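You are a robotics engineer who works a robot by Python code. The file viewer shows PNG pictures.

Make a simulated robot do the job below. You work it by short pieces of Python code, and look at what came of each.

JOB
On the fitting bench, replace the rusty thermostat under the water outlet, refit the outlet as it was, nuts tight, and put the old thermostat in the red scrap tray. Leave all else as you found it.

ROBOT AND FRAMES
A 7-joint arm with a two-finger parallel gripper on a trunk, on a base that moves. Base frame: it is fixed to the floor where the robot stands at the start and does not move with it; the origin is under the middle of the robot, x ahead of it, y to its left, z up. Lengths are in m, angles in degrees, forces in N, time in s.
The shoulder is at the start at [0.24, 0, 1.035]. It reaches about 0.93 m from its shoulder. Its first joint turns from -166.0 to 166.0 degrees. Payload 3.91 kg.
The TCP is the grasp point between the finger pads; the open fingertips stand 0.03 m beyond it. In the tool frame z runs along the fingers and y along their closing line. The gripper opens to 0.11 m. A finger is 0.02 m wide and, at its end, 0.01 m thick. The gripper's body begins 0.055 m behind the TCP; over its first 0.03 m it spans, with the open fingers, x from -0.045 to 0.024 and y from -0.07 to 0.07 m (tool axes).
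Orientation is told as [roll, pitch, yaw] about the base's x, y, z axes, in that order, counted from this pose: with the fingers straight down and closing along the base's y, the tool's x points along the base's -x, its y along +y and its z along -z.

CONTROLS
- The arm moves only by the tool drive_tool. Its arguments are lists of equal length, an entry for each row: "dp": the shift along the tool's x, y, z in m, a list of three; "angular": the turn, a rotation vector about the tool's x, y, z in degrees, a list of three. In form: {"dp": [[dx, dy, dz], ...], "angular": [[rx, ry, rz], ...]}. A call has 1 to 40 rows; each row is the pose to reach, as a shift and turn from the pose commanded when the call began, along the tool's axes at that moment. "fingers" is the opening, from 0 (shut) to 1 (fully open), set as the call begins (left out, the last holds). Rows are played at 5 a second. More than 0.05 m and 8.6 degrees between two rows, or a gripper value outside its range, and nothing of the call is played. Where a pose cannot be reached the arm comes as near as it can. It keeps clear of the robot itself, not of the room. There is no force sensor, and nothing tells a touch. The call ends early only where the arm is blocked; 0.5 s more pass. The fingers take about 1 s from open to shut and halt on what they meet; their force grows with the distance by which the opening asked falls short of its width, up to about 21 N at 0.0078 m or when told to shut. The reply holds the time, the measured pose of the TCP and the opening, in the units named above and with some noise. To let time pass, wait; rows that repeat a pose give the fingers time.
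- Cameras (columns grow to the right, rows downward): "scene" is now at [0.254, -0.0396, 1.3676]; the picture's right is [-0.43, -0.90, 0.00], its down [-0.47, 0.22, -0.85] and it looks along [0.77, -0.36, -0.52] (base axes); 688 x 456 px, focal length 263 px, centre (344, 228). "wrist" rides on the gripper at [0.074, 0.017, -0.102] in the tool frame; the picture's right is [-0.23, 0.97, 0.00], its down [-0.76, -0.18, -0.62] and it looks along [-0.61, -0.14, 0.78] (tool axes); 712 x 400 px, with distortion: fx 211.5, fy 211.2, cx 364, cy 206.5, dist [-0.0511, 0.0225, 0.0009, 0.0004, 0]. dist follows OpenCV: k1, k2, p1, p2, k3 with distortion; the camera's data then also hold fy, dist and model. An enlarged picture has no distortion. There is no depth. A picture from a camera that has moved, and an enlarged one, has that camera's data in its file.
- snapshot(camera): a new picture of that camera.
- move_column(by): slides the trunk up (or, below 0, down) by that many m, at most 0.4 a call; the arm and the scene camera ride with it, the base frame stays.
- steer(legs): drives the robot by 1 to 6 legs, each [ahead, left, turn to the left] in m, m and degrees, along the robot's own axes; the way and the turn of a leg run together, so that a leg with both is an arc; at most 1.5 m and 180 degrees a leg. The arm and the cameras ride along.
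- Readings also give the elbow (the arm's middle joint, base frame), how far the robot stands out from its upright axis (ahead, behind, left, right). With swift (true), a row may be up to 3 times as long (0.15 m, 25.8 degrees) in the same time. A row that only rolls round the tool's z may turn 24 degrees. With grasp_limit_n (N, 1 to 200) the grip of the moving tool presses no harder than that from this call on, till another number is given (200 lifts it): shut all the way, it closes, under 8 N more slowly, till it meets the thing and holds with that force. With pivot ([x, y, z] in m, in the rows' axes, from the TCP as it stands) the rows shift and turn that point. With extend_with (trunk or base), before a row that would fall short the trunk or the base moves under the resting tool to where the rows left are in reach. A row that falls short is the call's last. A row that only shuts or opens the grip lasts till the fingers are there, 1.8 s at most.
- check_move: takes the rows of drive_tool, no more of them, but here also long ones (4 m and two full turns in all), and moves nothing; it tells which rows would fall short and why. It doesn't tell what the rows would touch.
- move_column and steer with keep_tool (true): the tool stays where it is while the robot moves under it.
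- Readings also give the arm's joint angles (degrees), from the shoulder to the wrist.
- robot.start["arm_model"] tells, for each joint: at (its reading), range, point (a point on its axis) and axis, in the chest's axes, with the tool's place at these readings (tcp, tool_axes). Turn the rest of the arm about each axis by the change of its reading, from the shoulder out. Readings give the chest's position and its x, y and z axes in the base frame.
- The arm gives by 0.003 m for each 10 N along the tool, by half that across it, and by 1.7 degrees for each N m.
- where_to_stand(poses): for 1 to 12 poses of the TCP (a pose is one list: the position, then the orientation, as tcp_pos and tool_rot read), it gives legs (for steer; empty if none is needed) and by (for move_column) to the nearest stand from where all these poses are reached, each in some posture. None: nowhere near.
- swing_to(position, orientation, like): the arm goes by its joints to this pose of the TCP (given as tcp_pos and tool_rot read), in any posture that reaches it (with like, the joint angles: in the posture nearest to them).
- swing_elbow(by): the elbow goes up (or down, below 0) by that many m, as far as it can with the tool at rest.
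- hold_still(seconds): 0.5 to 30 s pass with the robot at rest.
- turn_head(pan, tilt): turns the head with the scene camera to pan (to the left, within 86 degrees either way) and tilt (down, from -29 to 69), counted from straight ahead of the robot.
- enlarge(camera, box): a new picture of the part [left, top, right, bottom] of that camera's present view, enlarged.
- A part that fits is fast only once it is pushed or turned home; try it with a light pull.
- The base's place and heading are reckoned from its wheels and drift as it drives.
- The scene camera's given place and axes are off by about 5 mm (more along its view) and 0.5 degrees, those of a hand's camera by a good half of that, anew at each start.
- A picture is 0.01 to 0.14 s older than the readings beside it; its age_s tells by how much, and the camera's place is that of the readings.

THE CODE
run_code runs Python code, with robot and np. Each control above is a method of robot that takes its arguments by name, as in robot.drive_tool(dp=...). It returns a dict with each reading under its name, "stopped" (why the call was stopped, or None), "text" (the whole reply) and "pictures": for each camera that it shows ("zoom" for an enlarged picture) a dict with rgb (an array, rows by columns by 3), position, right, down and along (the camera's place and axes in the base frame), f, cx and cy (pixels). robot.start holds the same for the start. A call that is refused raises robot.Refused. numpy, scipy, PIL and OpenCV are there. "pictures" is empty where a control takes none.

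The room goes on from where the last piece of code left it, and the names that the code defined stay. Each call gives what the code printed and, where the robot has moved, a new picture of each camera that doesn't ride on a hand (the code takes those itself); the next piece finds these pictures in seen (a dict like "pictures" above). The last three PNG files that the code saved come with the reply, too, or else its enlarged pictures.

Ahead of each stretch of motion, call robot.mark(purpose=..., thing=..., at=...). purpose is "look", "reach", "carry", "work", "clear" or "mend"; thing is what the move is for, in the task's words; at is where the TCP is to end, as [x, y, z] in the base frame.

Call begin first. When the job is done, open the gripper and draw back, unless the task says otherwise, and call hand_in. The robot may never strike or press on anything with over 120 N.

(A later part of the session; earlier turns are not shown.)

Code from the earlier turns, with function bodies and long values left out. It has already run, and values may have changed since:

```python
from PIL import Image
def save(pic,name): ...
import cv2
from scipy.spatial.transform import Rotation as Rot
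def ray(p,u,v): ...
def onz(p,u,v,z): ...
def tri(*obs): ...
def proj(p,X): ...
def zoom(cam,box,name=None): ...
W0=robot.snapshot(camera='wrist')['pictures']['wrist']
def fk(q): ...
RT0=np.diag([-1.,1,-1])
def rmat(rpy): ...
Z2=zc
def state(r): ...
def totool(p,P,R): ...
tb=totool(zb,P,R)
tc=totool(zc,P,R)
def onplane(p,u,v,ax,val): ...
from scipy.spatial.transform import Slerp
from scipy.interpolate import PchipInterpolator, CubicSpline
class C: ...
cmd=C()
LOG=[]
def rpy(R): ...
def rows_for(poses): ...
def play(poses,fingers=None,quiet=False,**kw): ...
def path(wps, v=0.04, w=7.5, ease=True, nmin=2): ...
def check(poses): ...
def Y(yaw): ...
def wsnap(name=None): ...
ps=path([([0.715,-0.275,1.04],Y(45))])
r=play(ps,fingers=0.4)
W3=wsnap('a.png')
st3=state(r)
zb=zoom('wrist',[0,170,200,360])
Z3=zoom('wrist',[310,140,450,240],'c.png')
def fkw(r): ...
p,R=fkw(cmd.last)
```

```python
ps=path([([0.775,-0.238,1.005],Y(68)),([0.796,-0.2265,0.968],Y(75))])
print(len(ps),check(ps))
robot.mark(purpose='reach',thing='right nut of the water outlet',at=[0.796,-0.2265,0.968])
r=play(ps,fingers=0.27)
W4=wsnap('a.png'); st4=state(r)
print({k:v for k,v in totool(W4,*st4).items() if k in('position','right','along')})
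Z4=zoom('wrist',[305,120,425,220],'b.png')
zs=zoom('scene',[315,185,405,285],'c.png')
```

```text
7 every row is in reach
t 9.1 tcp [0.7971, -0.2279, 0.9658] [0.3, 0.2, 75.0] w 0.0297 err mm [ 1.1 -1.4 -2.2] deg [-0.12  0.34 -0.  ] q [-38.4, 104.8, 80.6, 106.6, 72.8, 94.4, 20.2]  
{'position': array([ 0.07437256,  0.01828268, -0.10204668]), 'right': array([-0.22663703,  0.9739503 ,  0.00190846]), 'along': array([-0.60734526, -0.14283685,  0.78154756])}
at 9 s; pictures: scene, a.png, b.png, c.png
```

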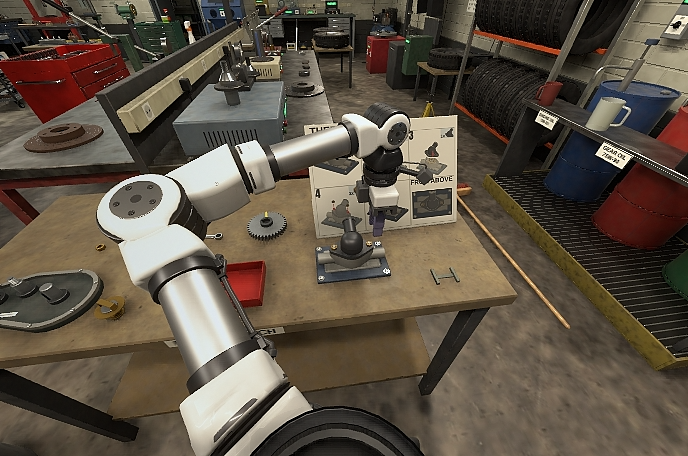

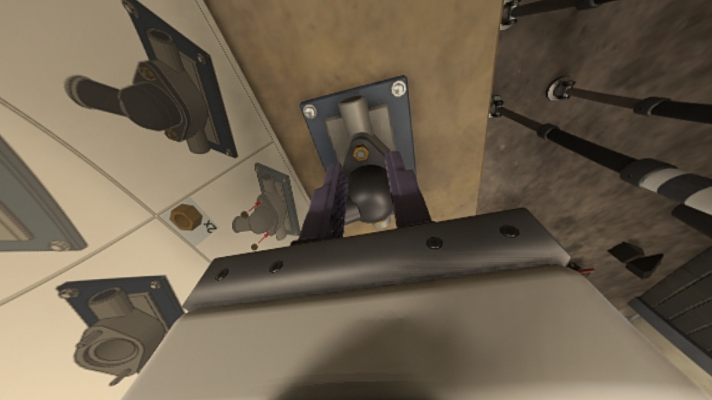

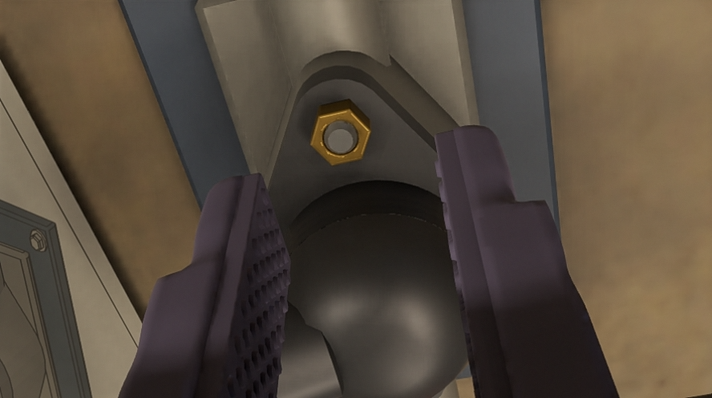

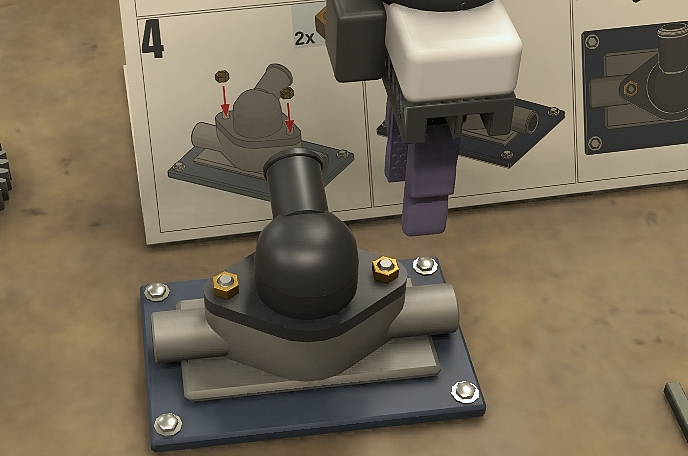

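```python
ZA=zoom('wrist',[325,155,365,200],'a.png')
ZB=zoom('wrist',[375,140,415,185],'b.png')
ZC=zoom('wrist',[340,135,385,175],'c.png')
for z in (ZA,ZB,ZC): print(z['f'],z['cx'],z['cy'],z['along'],z['right'])
```

```text
1855.2 523.4 454.8 [ 0.2905  0.5481 -0.7844] [-0.8821  0.471   0.0024]
1845.2 83.9 585.7 [ 0.2905  0.5481 -0.7844] [-0.8821  0.471   0.0024]
2068.9 370.3 706.1 [ 0.2905  0.5481 -0.7844] [-0.8821  0.471   0.0024]
at 9 s; pictures: a.png, b.png, c.png
```

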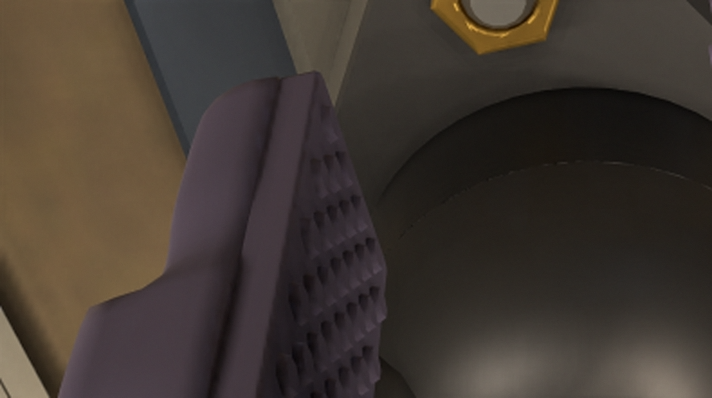

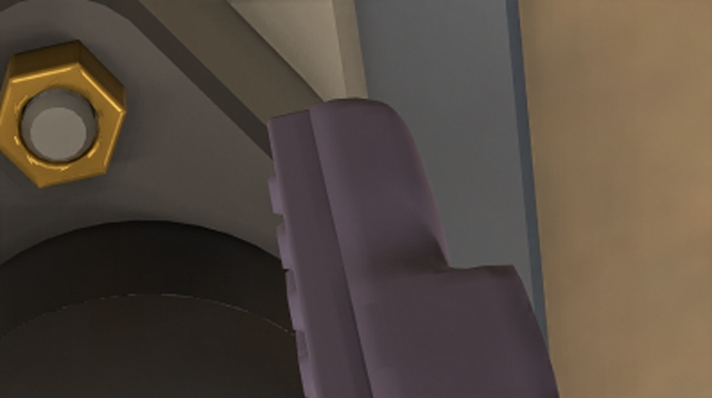

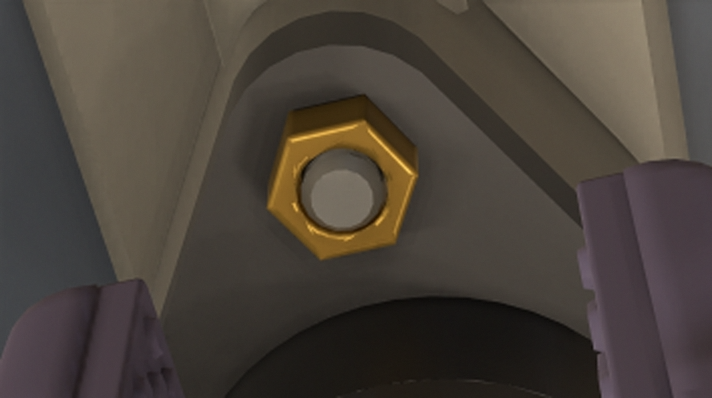

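```python
from scipy.optimize import least_squares
def camR(p): 
    M=np.array([p['right'],p['down'],p['along']],float).T
    U,_,Vt=np.linalg.svd(M); return U@Vt
# nominal camera in the tool frame
tt=[totool(W0,np.array([0.4633,-0.2476,1.0683]),rmat([0,0,0])),totool(W3,*st3),totool(W4,*st4)]
CR0=Rot.from_matrix([camR(t) for t in tt]).mean().as_matrix(); CP0=np.array([0.0742,0.0174,-0.1015])
def nrm(p,u,v):
    o,d=ray(p,u,v); c=camR(p).T@d; return c[:2]/c[2]
FO=[(nrm(tb,421,85),1,-1,0.1099),(nrm(tb,456,152),-1,-1,0.1099),(nrm(tc,204,73),1,1,0.1099),(nrm(tc,204,157),-1,1,0.1099),
    (nrm(Z3,161,102),1,-1,0.0438),(nrm(Z3,194,184),-1,-1,0.0438),(nrm(Z3,416,45),1,1,0.0438),
    (nrm(ZA,320,72),1,-1,0.0297),(nrm(ZA,386,270),-1,-1,0.0297),(nrm(ZB,268,119),1,1,0.0297)]
def res(x):
    cp=CP0+x[:3]; cr=Rot.from_rotvec(x[3:6]).as_matrix()@CR0; a,e,zt=x[6:9]
    out=[]
    for n,sx,sy,w in FO:
        c=cr.T@(np.array([sx*a,sy*(w/2+e),zt])-cp); out+=list((c[:2]/c[2]-n)/0.0015)
    return np.r_[out,x[:3]/0.003,x[3:6]/np.radians(0.3),(a-0.0097)/0.0005,(e-0.0005)/0.0005,(zt-0.03)/0.0005]
s=least_squares(res,np.r_[np.zeros(6),0.0097,0.0005,0.03]); print((s.x[:3]*1000).round(2),np.degrees(s.x[3:6]).round(2),s.x[6:]); print(s.fun.round(1))
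print(np.sqrt(np.diag(np.linalg.inv(s.jac.T@s.jac)))*1000)
CAL=s.x[:6].copy()
```

```text
[-1.73 -1.56 -3.  ] [ 0.   -0.1   0.14] [0.00953085 0.00089018 0.03008345]
[-0.4 -1.1 -0.1 -1.   0.4 -0.  -0.1 -1.3  1.2 -0.3  0.4  3.5 -0.5  1.1
 -0.5 -0.2 -0.6 -0.8  0.1  0.2 -0.6 -0.5 -1.   0.  -0.3  0.5 -0.3  0.8
  0.2]
[0.72779642 0.65870905 0.7884376  3.7528775  4.9556196  2.32847383
 0.09096042 0.14638052 0.49349287]
at 9 s; pictures: none, as the robot has not moved
```

```python
def toolpose(p,st=None):
    Rc=camR(p); R=Rc@CR0.T; P=np.array(p['position'])-R@CP0
    if st is not None:
        R=Rot.from_matrix([R,st[1]]).mean().as_matrix(); P=(P+st[0])/2
    return P,R
def setcam(p,P,R):
    q=dict(p); q['position']=P+R@(CP0+CAL[:3]); M=R@Rot.from_rotvec(CAL[3:6]).as_matrix()@CR0
    q['right'],q['down'],q['along']=M[:,0],M[:,1],M[:,2]; return q
def fix(p,st=None): return setcam(p,*toolpose(p,st))
z3=fix(Z3,st3); zc4=fix(ZC,st4); z4=fix(Z4,st4); w3=fix(W3,st3); w4=fix(W4,st4)
print(toolpose(W3)[0],toolpose(W4)[0])
X,e=tri((z3,292,208),(zc4,342,197)); print(X,e)
print('bolt',tri((z3,317,3),(w4,398.5,88)))
hexpx=[(364,120),(417,173),(393,244),(320,259),(269,207),(289,138)]
def hexfit(p,px,z):
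    pts=np.array([onz(p,u,v,z) for u,v in px]); c=pts.mean(0); d=pts-c
    a=np.arctan2(d[:,1],d[:,0]); ang=np.degrees(np.angle(np.exp(6j*a).mean())/6)
    return c,np.linalg.norm(d,axis=1).mean()*np.sqrt(3),ang
for z in (0.890,0.895,0.90,0.905):
    print(z,hexfit(zc4,hexpx,z),onz(zc4,342,197,z+0.002))
```

```text
[ 0.71639167 -0.27530869  1.0398491 ] [ 0.79636502 -0.22783157  0.96641096]
[ 0.80436031 -0.22172452  0.88863762] [0.0006, 0.0006]
bolt (array([ 0.74943243, -0.24536347,  0.83733041]), [0.0002, 0.0002])
0.89 (array([ 0.80387377, -0.22209416,  0.89      ]), np.float64(0.012386265686264735), np.float64(-15.279219012737181)) [ 0.80370793 -0.22236753  0.892     ]
0.895 (array([ 0.80275011, -0.22406906,  0.895     ]), np.float64(0.012043944400353697), np.float64(-15.27921901273705)) [ 0.80257634 -0.22435686  0.897     ]
0.9 (array([ 0.80162645, -0.22604396,  0.9       ]), np.float64(0.011701623114442686), np.float64(-15.279219012737101)) [ 0.80144476 -0.2263462   0.902     ]
0.905 (array([ 0.80050279, -0.22801886,  0.905     ]), np.float64(0.011359301828531666), np.float64(-15.279219012737098)) [ 0.80031317 -0.22833553  0.907     ]
at 9 s; pictures: none, as the robot has not moved
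```

```python
zA=fix(ZA,st4);zB=fix(ZB,st4)
def circ(pts):
    pts=np.array(pts)[:,:2]; A=np.c_[2*pts,np.ones(len(pts))]; s=np.linalg.lstsq(A,(pts**2).sum(1),rcond=None)[0]
    return s[:2],np.sqrt(s[2]+s[:2]@s[:2])
zt=0.886
c,af,ang=hexfit(zc4,hexpx,zt); print(c,af,ang)
# nut height from the bottom vertices
for top,bot in [((364,120),(364,95)),((289,138),(293,109)),((417,173),(416,146))]:
    T=onz(zc4,*top,zt); o,d=ray(zc4,*bot); s=((T-o)[:2]@d[:2])/(d[:2]@d[:2]); print('h',zt-(o+s*d)[2])
zf=zt-0.0075
pts=[onz(zc4,u,v,zf) for u,v in [(440,297),(228,395),(590,340),(330,316),(270,350),(520,308)]]+[onz(zA,u,v,zf) for u,v in [(380,203),(585,87),(420,148)]]
cc,rr=circ(pts); print(cc,rr,np.linalg.norm(cc-c[:2]),np.linalg.norm(cc-c[:2])-rr, np.degrees(np.arctan2(*(cc-c[:2])[::-1])))
for uv in [(160,294)]:
    T=onz(zB,150,221,zf); o,d=ray(zB,*uv); s=((T-o)[:2]@d[:2])/(d[:2]@d[:2]); print('cyl h',(o+s*d)[2]-zf)
print(tri((z3,431,329),(fix(Z4,st4),0,0))[0]*0, onz(z3,431,329,0.8886))
```

```text
[ 0.8047727  -0.22051425  0.886     ] 0.012660122714993593 -15.279219012737222
h 0.0059723152243083
h 0.0069131730056566365
h 0.006244610147242313
[ 0.8159774  -0.17927982] 0.026773181408054948 0.04272965530004709 0.015956473891992142 74.79798209235386
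cyl h 0.01697324581890214
[ 0. -0.  0.] [ 0.82571681 -0.14023938  0.8886    ]
at 9 s; pictures: none, as the robot has not moved
```

```python
ZS4=zs
cD=cc.copy(); NR=np.array([0.8046,-0.2207]); 
tdir=np.array([np.cos(np.radians(74.8)),np.sin(np.radians(74.8)),0]); ndir=np.array([tdir[1],-tdir[0],0])
zz=fix(zoom('wrist',[290,65,425,150],'a.png'),st4)
zs2=zoom('scene',[400,110,465,185],'b.png')
print(onz(w4,398.5,88,0.8373),onz(w4,310,112,0.8373))
```

```text
[ 0.74944309 -0.24551641  0.8373    ] [ 0.83998962 -0.26870598  0.8373    ]
at 9 s; pictures: a.png, b.png
```

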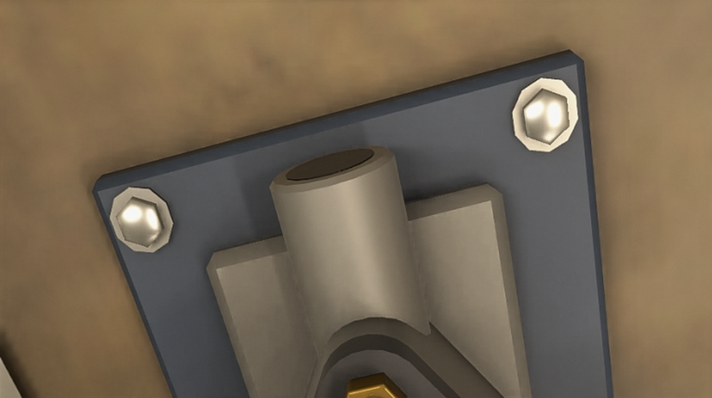

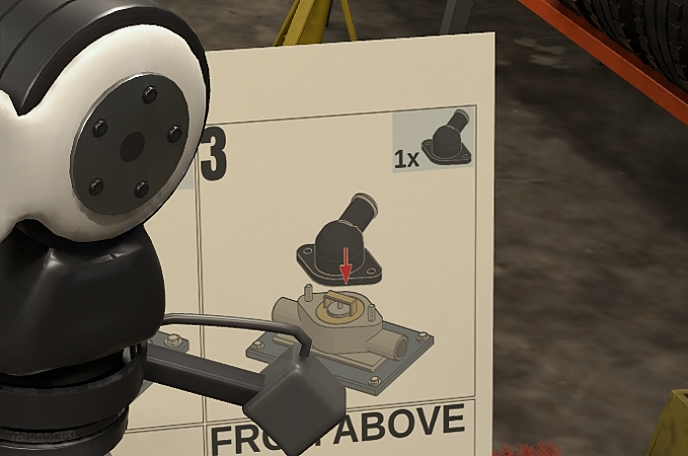

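```python
P4,R4=toolpose(W4,st4)
SR=np.array([0.8046,-0.2207,0.8886]); SL=SR+0.086*tdir
known=[(Z2,430,188,SR),(Z2,230,208,SL),(Z2,530,343,[0.7494,-0.2455,0.8373]),(Z2,480,186,[0.840,-0.2687,0.8373]),
 (ZS4,425,235,P4+R4@np.array([0,0.0297/2+0.009,0.029])),(ZS4,427,197,P4+R4@np.array([0,0.0297/2+0.0155,0.008]))]
for p,u,v,X in known: print((u,v),proj(p,X).round(1))
def sfix(p,x=None):
    x=SCAL if x is None else x
    q=dict(p); M=camR(p); q['position']=np.array(p['position'])+M@x[:3]; M2=M@Rot.from_rotvec(x[3:6]).as_matrix()
    q['right'],q['down'],q['along']=M2[:,0],M2[:,1],M2[:,2]; return q
def res(x):
    return np.r_[np.concatenate([(proj(sfix(p,x),X)[0]-[u,v])/2.0 for p,u,v,X in known]),x[:3]/[0.005,0.005,0.008],x[3:]/np.radians(0.5)]
s=least_squares(res,np.zeros(6)); SCAL=s.x; print(SCAL[:3]*1000,np.degrees(SCAL[3:]),s.fun.round(1))
def onplaneN(p,u,v,X0,nn):
    o,d=ray(p,u,v); return o+d*((np.array(X0)-o)@nn)/(d@nn)
CD=(SR+SL)/2
for uv in [(315,44),(318,53),(325,121)]:
    X=onplaneN(sfix(Z2),*uv,CD,tdir); print(X,(X-CD)@ndir)
X=onplaneN(z3,247,358,CD,tdir); print(X,(X-CD)@ndir)
X=onplaneN(z3,300,311,CD,tdir); print(X,(X-CD)@ndir)
```

```text
(430, 188) [[415.1 205.8]]
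(230, 208) [[215.  224.6]]
(530, 343) [[516.8 358.2]]
(480, 186) [[466.7 203.7]]
(425, 235) [[409. 251.]]
(427, 197) [[415.2 228.8]]
[-4.19912337 12.06472799  7.41128445] [ 0.29674639 -0.11052599  0.20823515] [-0.1 -1.1 -1.3 -1.4  1.7 -1.5  0.4  0.2 -1.6 -1.3  0.7  6.  -0.8  2.4
  0.9  0.6 -0.2  0.4]
[ 0.85888978 -0.19089138  0.93462865] 0.04457503907668546
[ 0.85058296 -0.18863447  0.93678805] 0.03596707708903446
[ 0.82997459 -0.1830353   0.91773088] 0.014611619175777846
[ 0.88175924 -0.19710488  0.88798395] 0.0682735556887185
[ 0.85156507 -0.1889013   0.88135546] 0.036984796175221976
at 9 s; pictures: none, as the robot has not moved
```

```python
def npose(N,yaw,ztip,s=0.006):
    R=Y(yaw); return (np.array([N[0],N[1],ztip+0.03])+s*R[:,0]-OFF,R)
OFF=np.array([0.0008,-0.0013,-0.0015])   # measured minus commanded
ps=path([npose(NR,52,0.905),npose(NR,44.7,0.8885)],v=0.02)
print(len(ps),check(ps))
robot.mark(purpose='reach',thing='right nut of the water outlet',at=ps[-1][0].tolist())
r=play(ps,fingers=0.2)
W5=wsnap(); st5=state(r); print(toolpose(W5)[0])
Z5=zoom('wrist',[335,150,410,215],'a.png')
zs=zoom('scene',[340,215,400,265],'b.png')
```

```text
7 every row is in reach
t 10.8 tcp [0.799, -0.2267, 0.9187] [0.3, 0.3, 44.8] w 0.0217 err mm [-0.5 -3.1 -1.3] deg [0.   0.42 0.1 ] q [-38.6, 99.0, 83.3, 108.7, 78.9, 93.3, 49.5]  
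[ 0.79927886 -0.2264623   0.91867289]
at 11 s; pictures: scene, a.png, b.png
```

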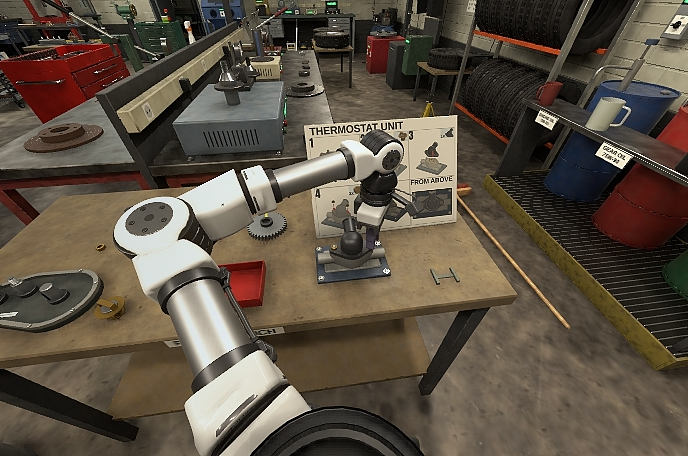

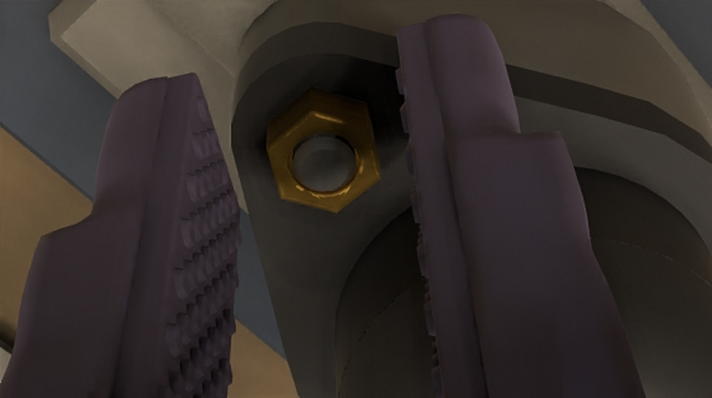

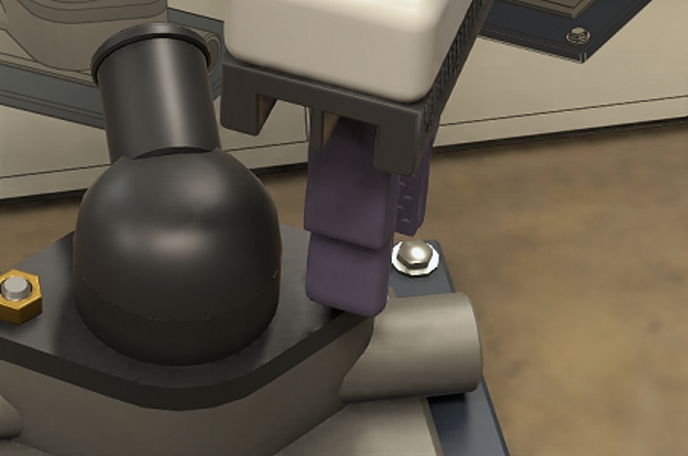

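```python
def bright(p,name,g=0.6):
    a=(np.asarray(p['rgb'])/255.)**g; Image.fromarray((a*255).astype(np.uint8)).save(name)
Z5b=zoom('wrist',[352,160,386,194]); bright(Z5b,'a.png')
z5=fix(Z5,st5)
print(tri((z5,324,166),(zc4,342,197)), tri((z5,324,166),(z3,292,208)), tri((z5,324,166),(zc4,342,197),(z3,292,208)))
def tcam(p): return setcam(p,np.zeros(3),np.eye(3))
t5=tcam(Z5)
print(proj(t5,[[0.0095,-0.0217/2-0.0009,0.03],[0.0095,0.0217/2+0.0009,0.03]]))
for z in (0.028,0.030,0.032): print(onz(t5,324,166,z))
```

```text
(array([ 0.80479338, -0.22083559,  0.88593453]), [0.0008, 0.0008]) (array([ 0.79831803, -0.2259177 ,  0.89855819]), [0.0001, 0.0001]) (array([ 0.80424757, -0.22175962,  0.8879376 ]), [0.0009, 0.001, 0.0005])
[[195.40843196  73.44481675]
 [397.21647266  29.38379315]]
[-0.00463182  0.00013456  0.028     ]
[-0.0057955  -0.00010252  0.03      ]
[-0.00695919 -0.00033959  0.032     ]
at 11 s; pictures: a.png
```

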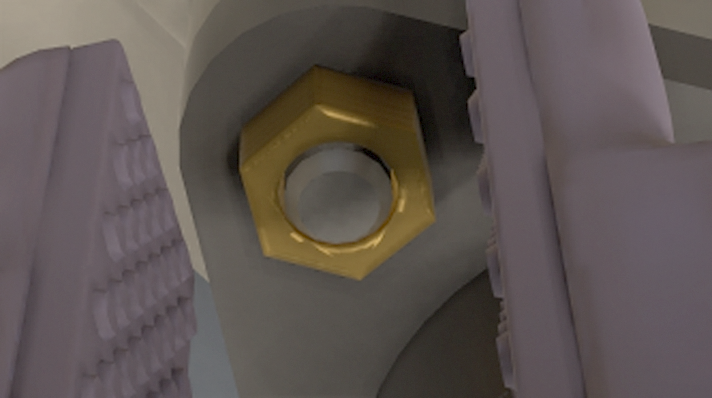

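```python
t5b=tcam(Z5b)
hp=[(316,103),(414,128),(436,218),(362,281),(264,257),(239,170)]
for z in (0.030,0.032,0.034,0.036,0.038): print(z,hexfit(t5b,hp,z))
for top,bot in [((316,103),(316,64)),((414,128),(413,89)),((239,170),(240,132))]:
    T=onz(t5b,*top,0.034); o,d=ray(t5b,*bot); s=((T-o)[:2]@d[:2])/(d[:2]@d[:2]); print('h',(o+s*d)[2]-0.034)
T=hexfit(t5b,hp,0.034)[0]; o,d=ray(t5b,338,205); s=((T-o)[:2]@d[:2])/(d[:2]@d[:2]); print('stud',(o+s*d))
# same fit on the earlier view, outermost corners
hp4=[(364,120),(418,173),(394,245),(320,260),(267,207),(288,138)]
t4=tcam(ZC)
for z in (0.078,0.080,0.082,0.084,0.086): print(z,hexfit(t4,hp4,z))
print(toolpose(W4,st4)[0],toolpose(W5,st5)[0])
```

```text
0.03 (array([-5.40798911e-03, -6.07547802e-06,  3.00000000e-02]), np.float64(0.012670583276929917), np.float64(-0.9032585582740569))
0.032 (array([-0.00656592, -0.00024172,  0.032     ]), np.float64(0.012858987604393345), np.float64(-0.9032585582740748))
0.034 (array([-0.00772384, -0.00047736,  0.034     ]), np.float64(0.013047391931856778), np.float64(-0.9032585582740463))
0.036 (array([-0.00888177, -0.000713  ,  0.036     ]), np.float64(0.013235796259320205), np.float64(-0.9032585582740529))
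0.038 (array([-0.0100397 , -0.00094864,  0.038     ]), np.float64(0.01342420058678364), np.float64(-0.9032585582740481))
h 0.005858279229424945
h 0.005765559340393217
h 0.0055407635631987695
stud [-0.00771355 -0.00052778  0.0324945 ]
0.078 (array([-0.00856701, -0.00598762,  0.078     ]), np.float64(0.012700054793361336), np.float64(-29.78901227168275))
0.08 (array([-0.00945502, -0.00622683,  0.08      ]), np.float64(0.012839230300561555), np.float64(-29.789012271682736))
0.082 (array([-0.01034302, -0.00646605,  0.082     ]), np.float64(0.012978405807761778), np.float64(-29.78901227168275))
0.084 (array([-0.01123102, -0.00670526,  0.084     ]), np.float64(0.013117581314962004), np.float64(-29.78901227168275))
0.086 (array([-0.01211902, -0.00694448,  0.086     ]), np.float64(0.013256756822162227), np.float64(-29.78901227168275))
[ 0.79673251 -0.22786578  0.96610548] [ 0.79913943 -0.22658115  0.91868645]
at 11 s; pictures: none, as the robot has not moved
```

```python
N=cmd.P+cmd.R@np.array([-0.0074,-0.0004,0.0335])   # nut top centre in commanded coordinates
print(N)
S=0.0062
def cpose(N,yaw,z,s=None):
    R=Y(yaw); return (np.array([N[0],N[1],z])+(S if s is None else s)*R[:,0],R)
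zg=cmd.P[2]-0.008
robot.mark(purpose='reach',thing='right nut of the water outlet',at=cpose(N,44.7,zg)[0].tolist())
r=play([cpose(N,44.7,zg+0.003),cpose(N,44.7,zg)])
Z6=zoom('wrist',[352,165,392,205]); bright(Z6,'a.png')
robot.mark(purpose='work',thing='right nut of the water outlet',at=cpose(N,44.7,zg)[0].tolist())
r=play([cpose(N,44.7,zg)],fingers=0)
Z7=zoom('wrist',[352,165,392,205]); bright(Z7,'b.png')
```

```text
[ 0.80507648 -0.21869957  0.8865    ]
t 11.5 tcp [0.8011, -0.2243, 0.9115] [0.2, 0.4, 44.9] w 0.0217 err mm [ 0.4 -1.2 -0.5] deg [-0.14  0.42  0.2 ] q [-38.8, 98.5, 84.1, 108.9, 79.7, 92.8, 49.6]  
t 12.3 tcp [0.8015, -0.2247, 0.9115] [0.1, 0.4, 44.9] w 0.0124 err mm [ 0.8 -1.6 -0.5] deg [-0.21  0.35  0.2 ] q [-38.8, 98.5, 84.1, 108.9, 79.8, 92.7, 49.7]
at 12 s; pictures: scene, a.png, b.png
```

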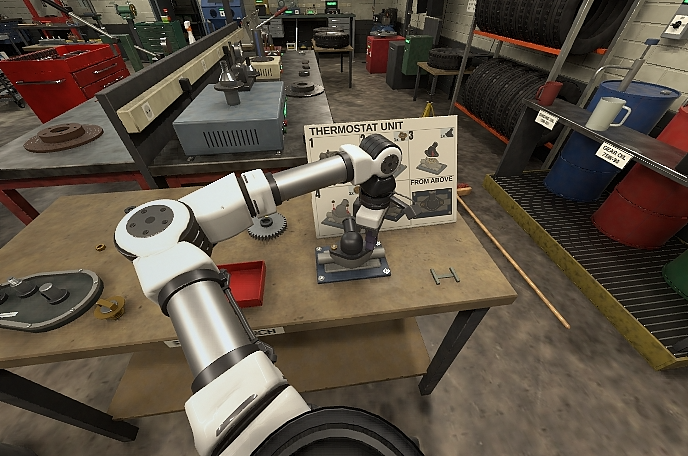

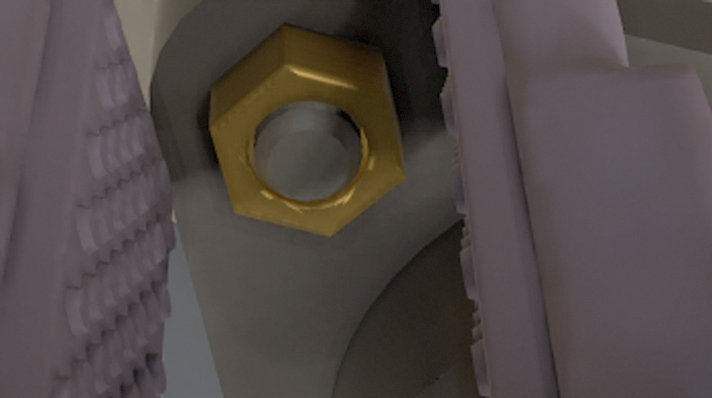

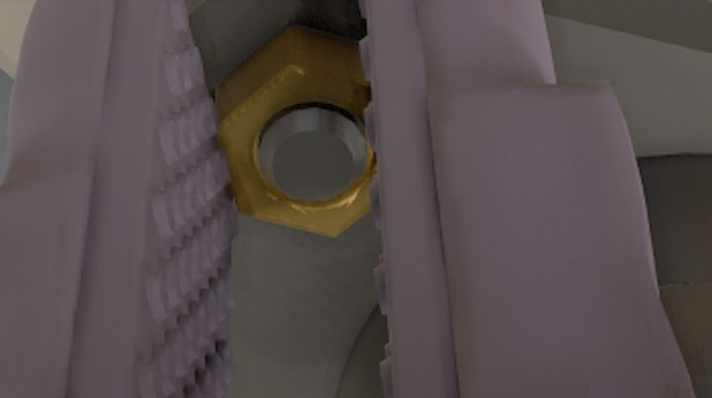

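```python
hp=[(286,65),(385,86),(404,176),(331,238),(236,211),(210,127)]
for z in (0.024,0.026,0.028): print(z,hexfit(tcam(Z6),hp,z))
def arc(N,y0,y1,z0,z1,step=8.0,s=None):
    n=int(np.ceil(abs(y1-y0)/step))
    return [cpose(N,y0+(y1-y0)*k/n,z0+(z1-z0)*k/n,s) for k in range(1,n+1)]
ps=arc(N,44.7,104.7,zg,zg+0.0002)
robot.mark(purpose='work',thing='right nut of the water outlet',at=ps[-1][0].tolist())
r=play(ps); st8=state(r)
Z8=zoom('wrist',[352,165,392,205]); bright(Z8,'a.png')
Z8b=zoom('wrist',[310,130,440,240]); bright(Z8b,'b.png')
zs=zoom('scene',[340,215,400,265],'c.png')
```

```text
0.024 (array([-4.85360236e-03, -2.61210822e-05,  2.40000000e-02]), np.float64(0.012758448117347715), np.float64(-0.49387051689004746))
0.026 (array([-0.00605697, -0.00027308,  0.026     ]), np.float64(0.012957016750816964), np.float64(-0.49387051689002975))
0.028 (array([-0.00726033, -0.00052003,  0.028     ]), np.float64(0.013155585384286213), np.float64(-0.49387051689004996))
t 14.3 tcp [0.8065, -0.2269, 0.9097] [-0.1, 0.3, 104.6] w 0.0123 err mm [-0.1 -2.2 -2.5] deg [-0.26 -0.17 -0.1 ] q [-38.8, 102.8, 87.2, 108.0, 77.1, 88.4, -8.7]
at 14 s; pictures: scene, a.png, b.png, c.png
```

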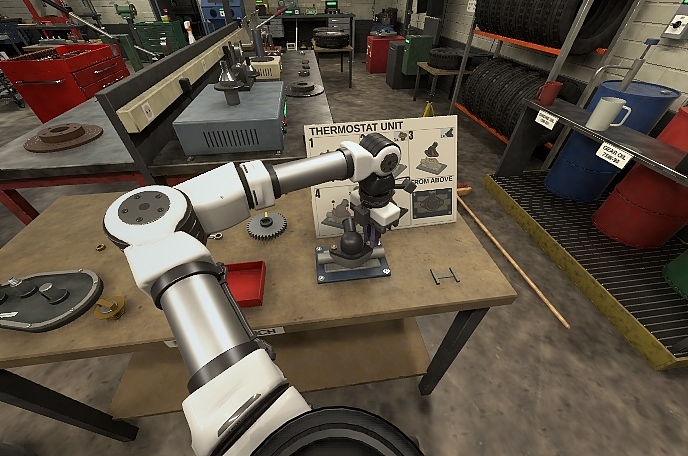

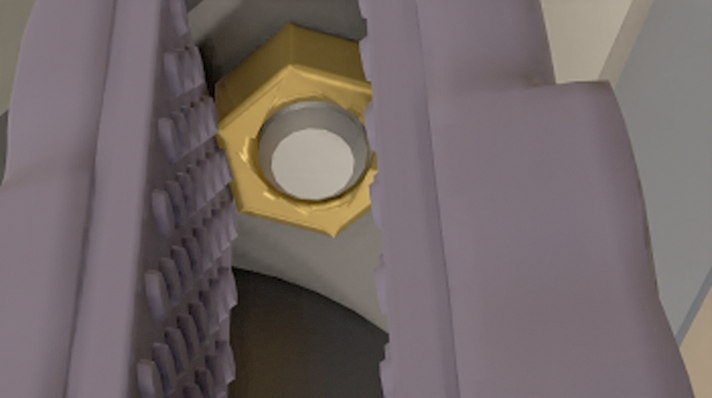

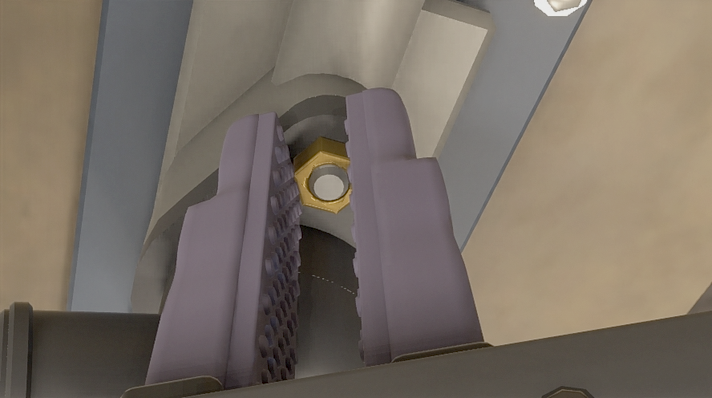

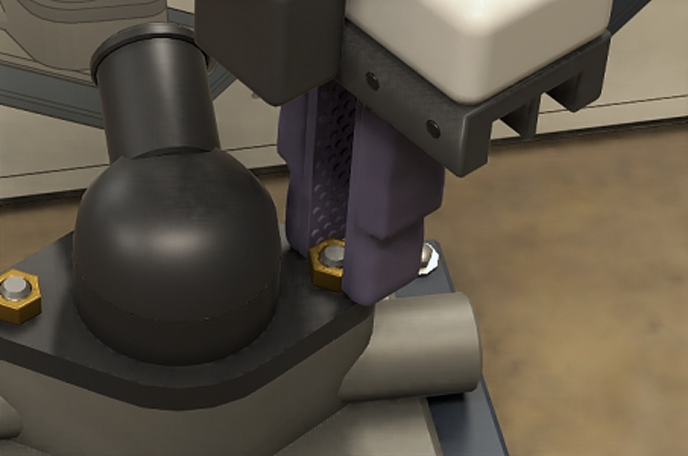

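```python
ps=arc(N,104.7,119.7,zg+0.0002,zg+0.0003)
robot.mark(purpose='work',thing='right nut of the water outlet',at=ps[-1][0].tolist())
r=play(ps); st9=state(r)
Z9=zoom('wrist',[352,165,392,205]); bright(Z9,'a.png')
Z9b=zoom('wrist',[310,130,440,240]); bright(Z9b,'b.png')
zs=zoom('scene',[340,215,400,265],'c.png')
```

```text
t 15.1 tcp [0.8081, -0.2257, 0.9111] [0.3, 0.3, 119.6] w 0.0123 err mm [-0.  -1.6 -1.2] deg [-0.41  0.11 -0.1 ] q [-39.1, 103.9, 88.0, 107.7, 76.1, 87.2, -22.9]
at 15 s; pictures: scene, a.png, b.png, c.png
```

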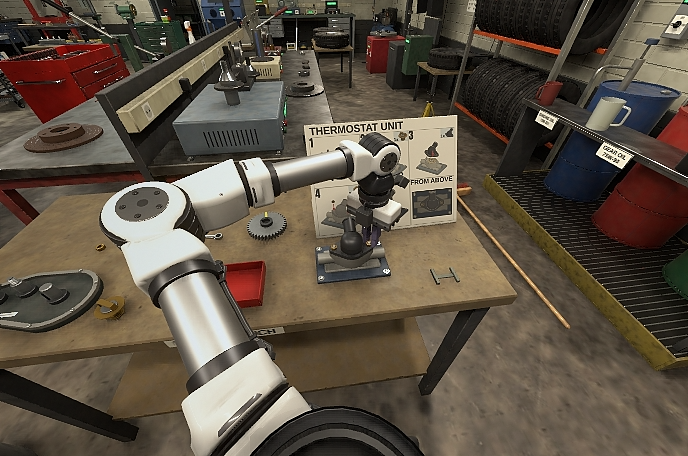

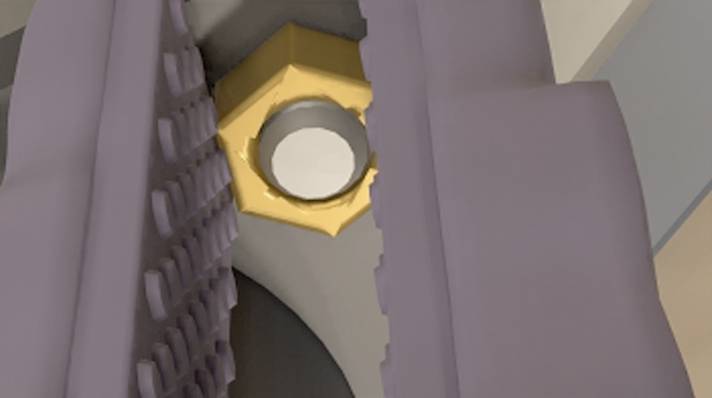

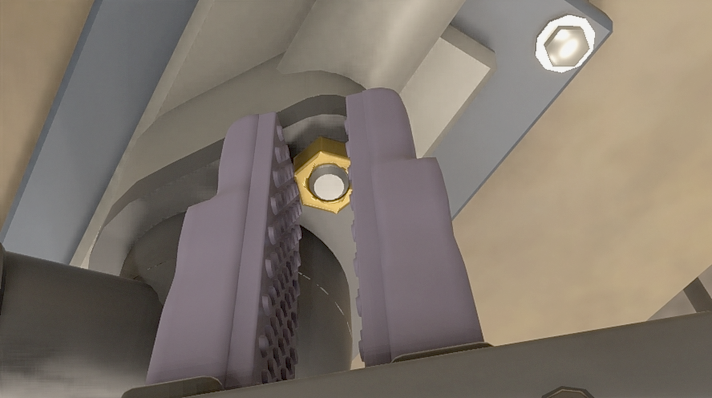

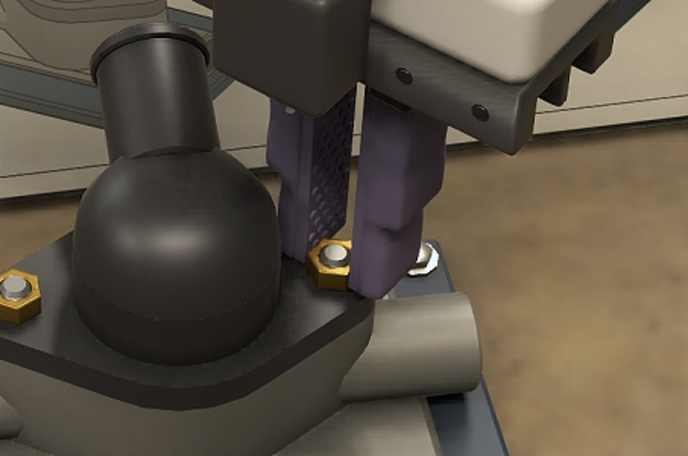

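```python
def playp(poses,piv,fingers=None,quiet=False,**kw):
    piv=np.array(piv,float)
    dp=[np.round(cmd.R.T@((np.array(P)+R@piv)-(cmd.P+cmd.R@piv)),7).tolist() for P,R in poses]
    an=[np.round(np.degrees(Rot.from_matrix(cmd.R.T@R).as_rotvec()),5).tolist() for P,R in poses]
    if fingers is not None: kw['fingers']=float(fingers)
    r=robot.drive_tool(dp=dp,angular=an,pivot=piv.tolist(),**kw)
    if fingers is not None: cmd.f=float(fingers)
    cmd.P,cmd.R=np.array(poses[-1][0],float),poses[-1][1]; cmd.last=r
    mP,mR=state(r); e=(mP-cmd.P)*1000; er=np.degrees(Rot.from_matrix(mR@cmd.R.T).as_rotvec())
    LOG.append((r['clock'],cmd.P.copy(),cmd.R.copy(),mP,mR,r['grip_width'],r['joint angles']))
    if not quiet or r['stopped']:
        print('t',r['clock'],'yaw',r['tool_rot'][2],'w',r['grip_width'],'err mm',e.round(1),'deg',er.round(2),'q',r['joint angles'],'STOP' if r['stopped'] else '',r['stopped'] or '')
    return r
PROF=np.array([0.13,0.36,0.62,0.86,1.0])
def swing(N,y1,z1,fingers,quiet=False,prof=PROF,**kw):
    y0=rpy(cmd.R)[2]; y0+=360*np.round((y1-y0)/360); z0=cmd.P[2]
    ps=[(cmd.P.copy(),cmd.R.copy())]+[cpose(N,y0+(y1-y0)*k,z0+(z1-z0)*k) for k in prof]
    return playp(ps,[-S,0,0],fingers=fingers,quiet=quiet,**kw)
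turned=75.0
robot.mark(purpose='work',thing='right nut of the water outlet',at=cpose(N,29.7,cmd.P[2])[0].tolist())
try:
    r=swing(N,29.7,cmd.P[2],0.175)
    Za=zoom('wrist',[352,165,392,205]); bright(Za,'a.png')
    zs=zoom('scene',[340,215,400,265],'c.png')
    robot.mark(purpose='work',thing='right nut of the water outlet',at=cpose(N,119.7,cmd.P[2])[0].tolist())
    r=swing(N,119.7,cmd.P[2]+0.0003,0); turned+=90
    Zb=zoom('wrist',[352,165,392,205]); bright(Zb,'b.png')
except robot.Refused as e: print('refused',e)
```

```text
refused row 3 steps farther than a row can; nothing moved
at 15 s; pictures: scene
```

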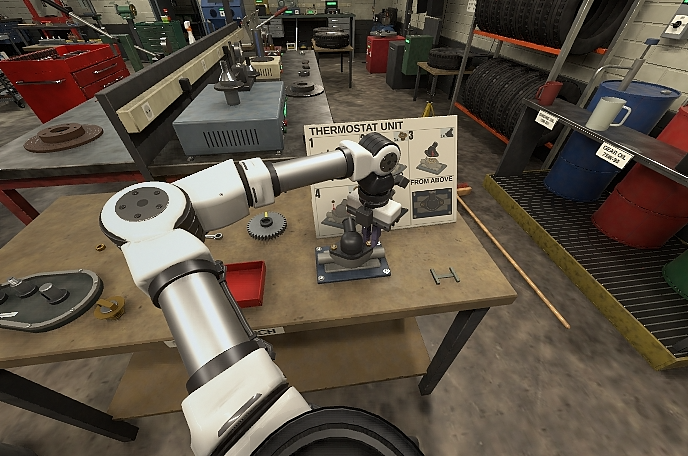

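```python
PROF=np.array([0.13,0.315,0.5,0.685,0.87,1.0])
def swing(N,y1,z1,fingers,quiet=False,prof=None,**kw):
    prof=PROF if prof is None else prof
    y0=rpy(cmd.R)[2]; y0+=360*np.round((y1-y0)/360); z0=cmd.P[2]
    ps=[(cmd.P.copy(),cmd.R.copy())]+[cpose(N,y0+(y1-y0)*k,z0+(z1-z0)*k) for k in prof]
    return playp(ps,[-S,0,0],fingers=fingers,quiet=quiet,**kw)
robot.mark(purpose='work',thing='right nut of the water outlet',at=cpose(N,29.7,cmd.P[2])[0].tolist())
try:
    r=swing(N,29.7,cmd.P[2],0.175)
    Za=zoom('wrist',[352,165,392,205]); bright(Za,'a.png')
    zs=zoom('scene',[340,215,400,265],'c.png')
    robot.mark(purpose='work',thing='right nut of the water outlet',at=cpose(N,119.7,cmd.P[2])[0].tolist())
    r=swing(N,119.7,cmd.P[2]+0.0003,0); turned+=90
    Zb=zoom('wrist',[352,165,392,205]); bright(Zb,'b.png')
except robot.Refused as e: print('refused',e)
```

```text
t 17.2 yaw 29.6 w 0.0192 err mm [-0.2 -1.3  0.5] deg [-0.04 -0.14 -0.1 ] q [-39.2, 98.5, 83.7, 109.4, 80.1, 93.0, 64.8]  
t 19.4 yaw 119.8 w 0.0138 err mm [-0.2 -1.3  0.1] deg [0.17 0.1  0.1 ] q [-38.6, 104.2, 88.1, 107.3, 75.7, 87.8, -23.1]
at 19 s; pictures: scene, a.png, c.png, b.png
```

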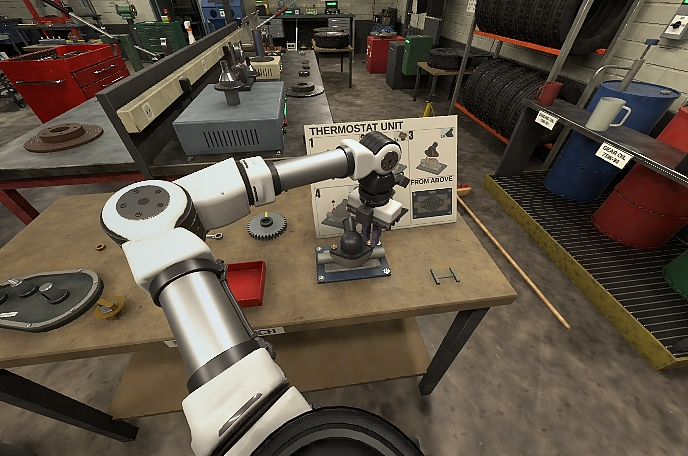

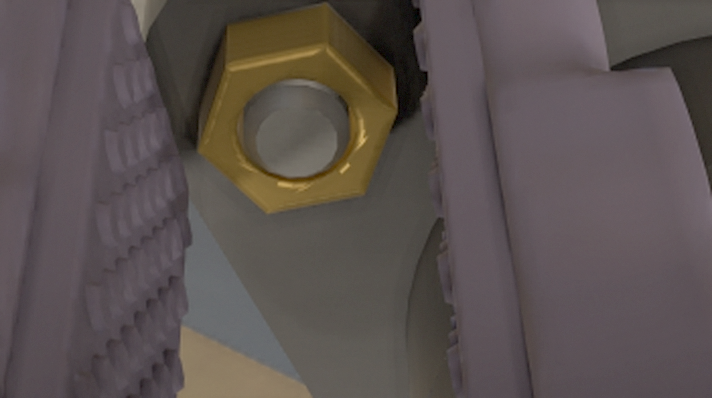

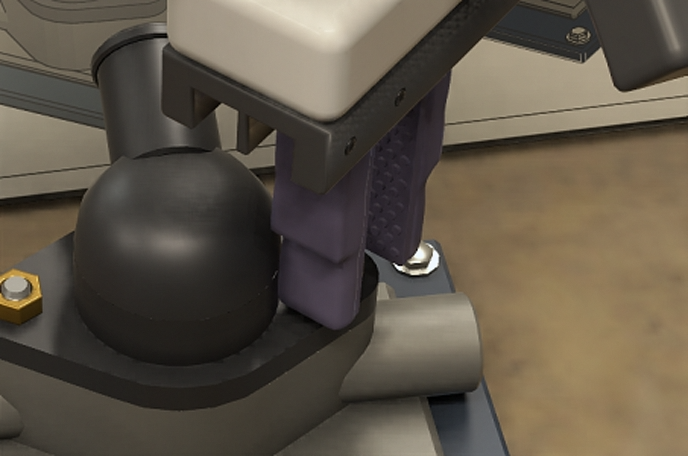

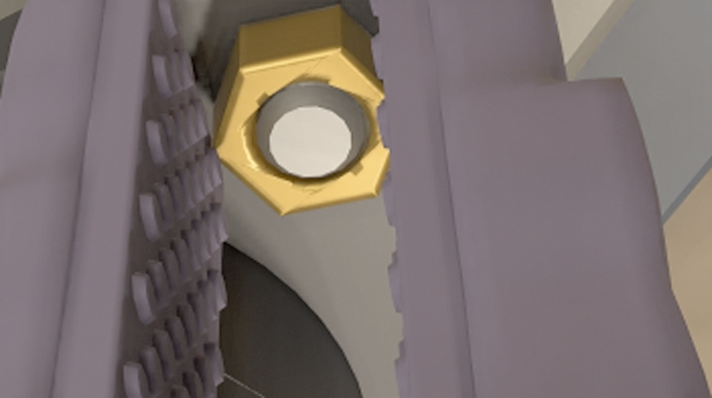

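```python
def masks(p):
    rgb=cv2.GaussianBlur(np.asarray(p['rgb']).astype(np.float32),(0,0),1.2)
    Rr,G,B=rgb[...,0],rgb[...,1],rgb[...,2]
    sat=(Rr-B)/(Rr+4)
    brass=(sat>0.48)&(Rr>G)&(G>B)
    purple=(B>G+0.5)&(Rr>G)
    return brass,purple
def nutverts(x,h=0.0065,af=0.013):
    a=np.radians(x[3])+np.arange(6)*np.pi/3; r=af/np.sqrt(3)
    top=np.c_[x[0]+r*np.cos(a),x[1]+r*np.sin(a),np.full(6,x[2])]
    return top,top+[0,0,h]
def sdist(poly,pts):
    hull=cv2.convexHull(poly.astype(np.float32),returnPoints=False)[:,0]; H=poly[hull]
    e=np.roll(H,-1,0)-H; nn=np.c_[e[:,1],-e[:,0]]; nn/=np.linalg.norm(nn,axis=1)[:,None]+1e-12
    nn*=np.sign(((H-H.mean(0))*nn).sum(1))[:,None]
    return (pts@nn.T-(H*nn).sum(1)).max(1)
def nutfit(p,x0,name=None,zprior=None,cam=None,h=0.0065,sz=0.001):
    t=tcam(p) if cam is None else cam
    brass,purple=masks(p)
    c=proj(t,[x0[:3]])[0]
    brass=cv2.morphologyEx(brass.astype(np.uint8),cv2.MORPH_CLOSE,np.ones((5,5),np.uint8))
    n,lab,stt,cen=cv2.connectedComponentsWithStats(brass)
    ks=[k for k in range(1,n) if stt[k,4]>300]
    k=max(ks,key=lambda k: stt[k,4]/(1+(np.linalg.norm(cen[k]-c)/120)**2))
    cs=max(cv2.findContours((lab==k).astype(np.uint8),cv2.RETR_EXTERNAL,cv2.CHAIN_APPROX_NONE)[0],key=len)[:,0].astype(float)
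    pm=cv2.dilate(cv2.morphologyEx(purple.astype(np.uint8),cv2.MORPH_OPEN,np.ones((5,5),np.uint8)),np.ones((15,15),np.uint8))
    ok=(pm[cs[:,1].astype(int),cs[:,0].astype(int)]==0)&(cs[:,1]>1)&(cs[:,1]<brass.shape[0]-2); cs=cs[ok]+0.5
    def f(x):
        a,b=nutverts([x[0]/1e3,x[1]/1e3,x[2]/1e3,x[3]],h); d=sdist(proj(t,np.vstack([a,b])),cs)
        return d if zprior is None else np.r_[d,np.full(10,(x[2]/1e3-zprior)/sz)]
    best=None
    o=onz(t,*cen[k],x0[2]+h/2)
    for a in (0,20,40):
        s=least_squares(f,[o[0]*1e3,o[1]*1e3,x0[2]*1e3,a],loss='soft_l1',f_scale=1.0,x_scale=[1,1,2,5])
        if best is None or s.cost<best.cost: best=s
    x=best.x.copy(); x[3]=(x[3]+30)%60-30
    if name:
        im=((np.asarray(p['rgb'])/255.)**0.6*255).astype(np.uint8).copy()
        a,b=nutverts([x[0]/1e3,x[1]/1e3,x[2]/1e3,x[3]],h)
        cv2.polylines(im,[np.round(proj(t,a)).astype(np.int32)],True,(0,255,0),1); cv2.polylines(im,[np.round(proj(t,b)).astype(np.int32)],True,(0,160,255),1)
        for q in cs[::3]: im[int(q[1]),int(q[0])]=(255,0,0)
        Image.fromarray(im).save(name)
    return x,float(np.median(np.abs(best.fun))),len(cs)
np.set_printoptions(suppress=True,precision=4,linewidth=160)
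for nm,p,z in [('ZC',ZC,0.082),('Z5b',Z5b,0.033),('Z6',Z6,0.026),('Z7',Z7,0.026),('Z8',Z8,0.026),('Z9',Z9,0.026),('Za',Za,0.026),('Zb',Zb,0.026)]:
    print(nm,nutfit(p,[-0.006,0,z],name={'Za':'a.png','Zb':'b.png','Z6':'c.png'}.get(nm)))
```

```text
ZC (array([-11.3716,  -6.7124,  83.9628, -29.9196]), 0.2857675050853459, 447)
Z5b (array([-9.6324, -0.9335, 36.9929,  0.0554]), 0.5165048514683974, 597)
Z6 (array([-7.7339, -0.7358, 28.3976, -0.3453]), 0.6914535578997913, 590)
Z7 (array([-22.2173,  -3.6915,  55.594 ,   2.2223]), 13.119781302567972, 552)
Z8 (array([-20.6288,  -3.3038,  52.9594,   1.5997]), 17.23248087203079, 527)
Z9 (array([-20.5093,  -3.2699,  52.8779,   1.6504]), 16.190949815779717, 538)
Za (array([ -6.37  ,  -1.1387,  29.5516, -29.8866]), 0.7142494791804737, 596)
Zb (array([-6.8446, -0.3286, 29.7502, 29.6538]), 0.36116568494245627, 376)
at 19 s; pictures: c.png, a.png, b.png
```

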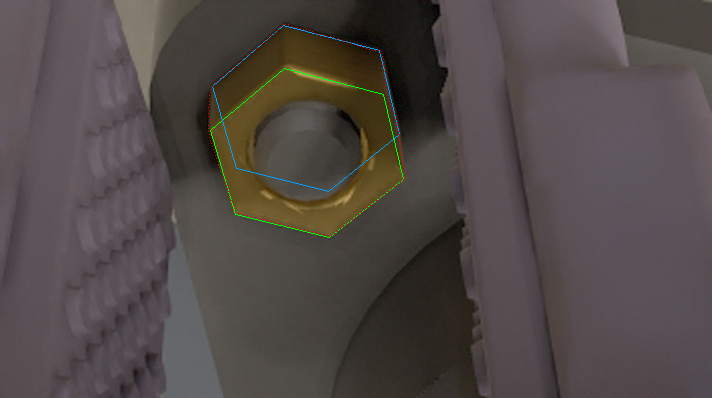

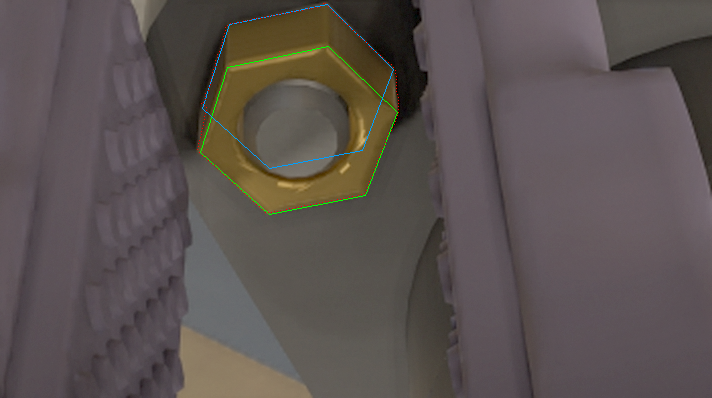

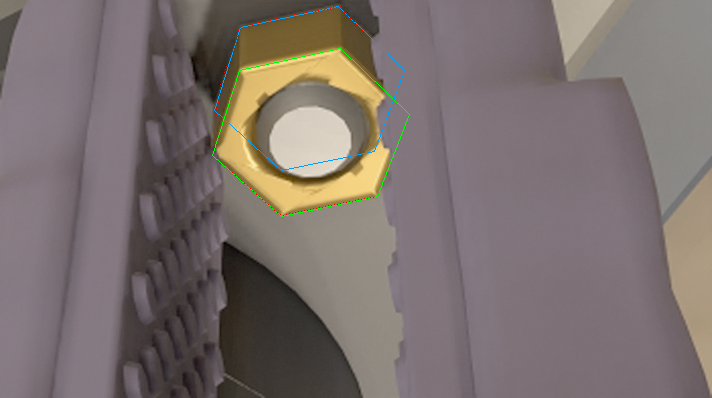

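```python
Pa,Ra=LOG[-2][1],LOG[-2][2]; sta=(LOG[-2][3],LOG[-2][4])
robot.mark(purpose='work',thing='right nut of the water outlet',at=cmd.P.tolist())
r=play([(cmd.P.copy(),cmd.R.copy())],fingers=0.175); stb=state(r); Pb,Rb=cmd.P.copy(),cmd.R.copy()
Zc=zoom('wrist',[352,162,392,202]); print(nutfit(Zc,[-0.006,0,0.027],name='a.png'))
zs=zoom('scene',[355,228,390,256],'c.png')
def centre_px(p,z=0.028):
    x,_,_=nutfit(p,[-0.006,0,z]); return proj(tcam(p),[x[:3]/1e3])[0]
ua,ub=centre_px(Za),centre_px(Zc)
X,e=tri((setcam(Za,Pa,Ra),*ua),(setcam(Zc,Pb,Rb),*ub)); print('cmd',X,e,Ra.T@(X-Pa),Rb.T@(X-Pb))
X,e=tri((fix(Za,sta),*ua),(fix(Zc,stb),*ub)); print('meas',X,e,sta[1].T@(X-sta[0]),stb[1].T@(X-stb[0]))
print(toolpose(Za)[0],sta[0],toolpose(Zc)[0],stb[0])
```

```text
t 20.1 tcp [0.8068, -0.2251, 0.9117] [0.1, -0.4, 120.0] w 0.0188 err mm [-1.3 -1.  -0.9] deg [0.3  0.29 0.3 ] q [-38.6, 104.2, 88.2, 107.4, 75.8, 87.8, -23.3]  
(array([-7.1721, -0.541 , 28.6958, 29.5787]), 0.49210897210465987, 588)
cmd [ 0.805  -0.2192  0.8852] [0.0009, 0.0009] [-0.0059 -0.0004  0.0271] [-0.0058  0.0003  0.0274]
meas [ 0.8043 -0.2207  0.8871] [0.0007, 0.0007] [-0.0053 -0.0002  0.0257] [-0.0049 -0.      0.0247]
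[ 0.8    -0.2224  0.9132] [ 0.7995 -0.2231  0.9128] [ 0.8073 -0.2242  0.9129] [ 0.8068 -0.2251  0.9117]
at 20 s; pictures: scene, a.png, c.png
```

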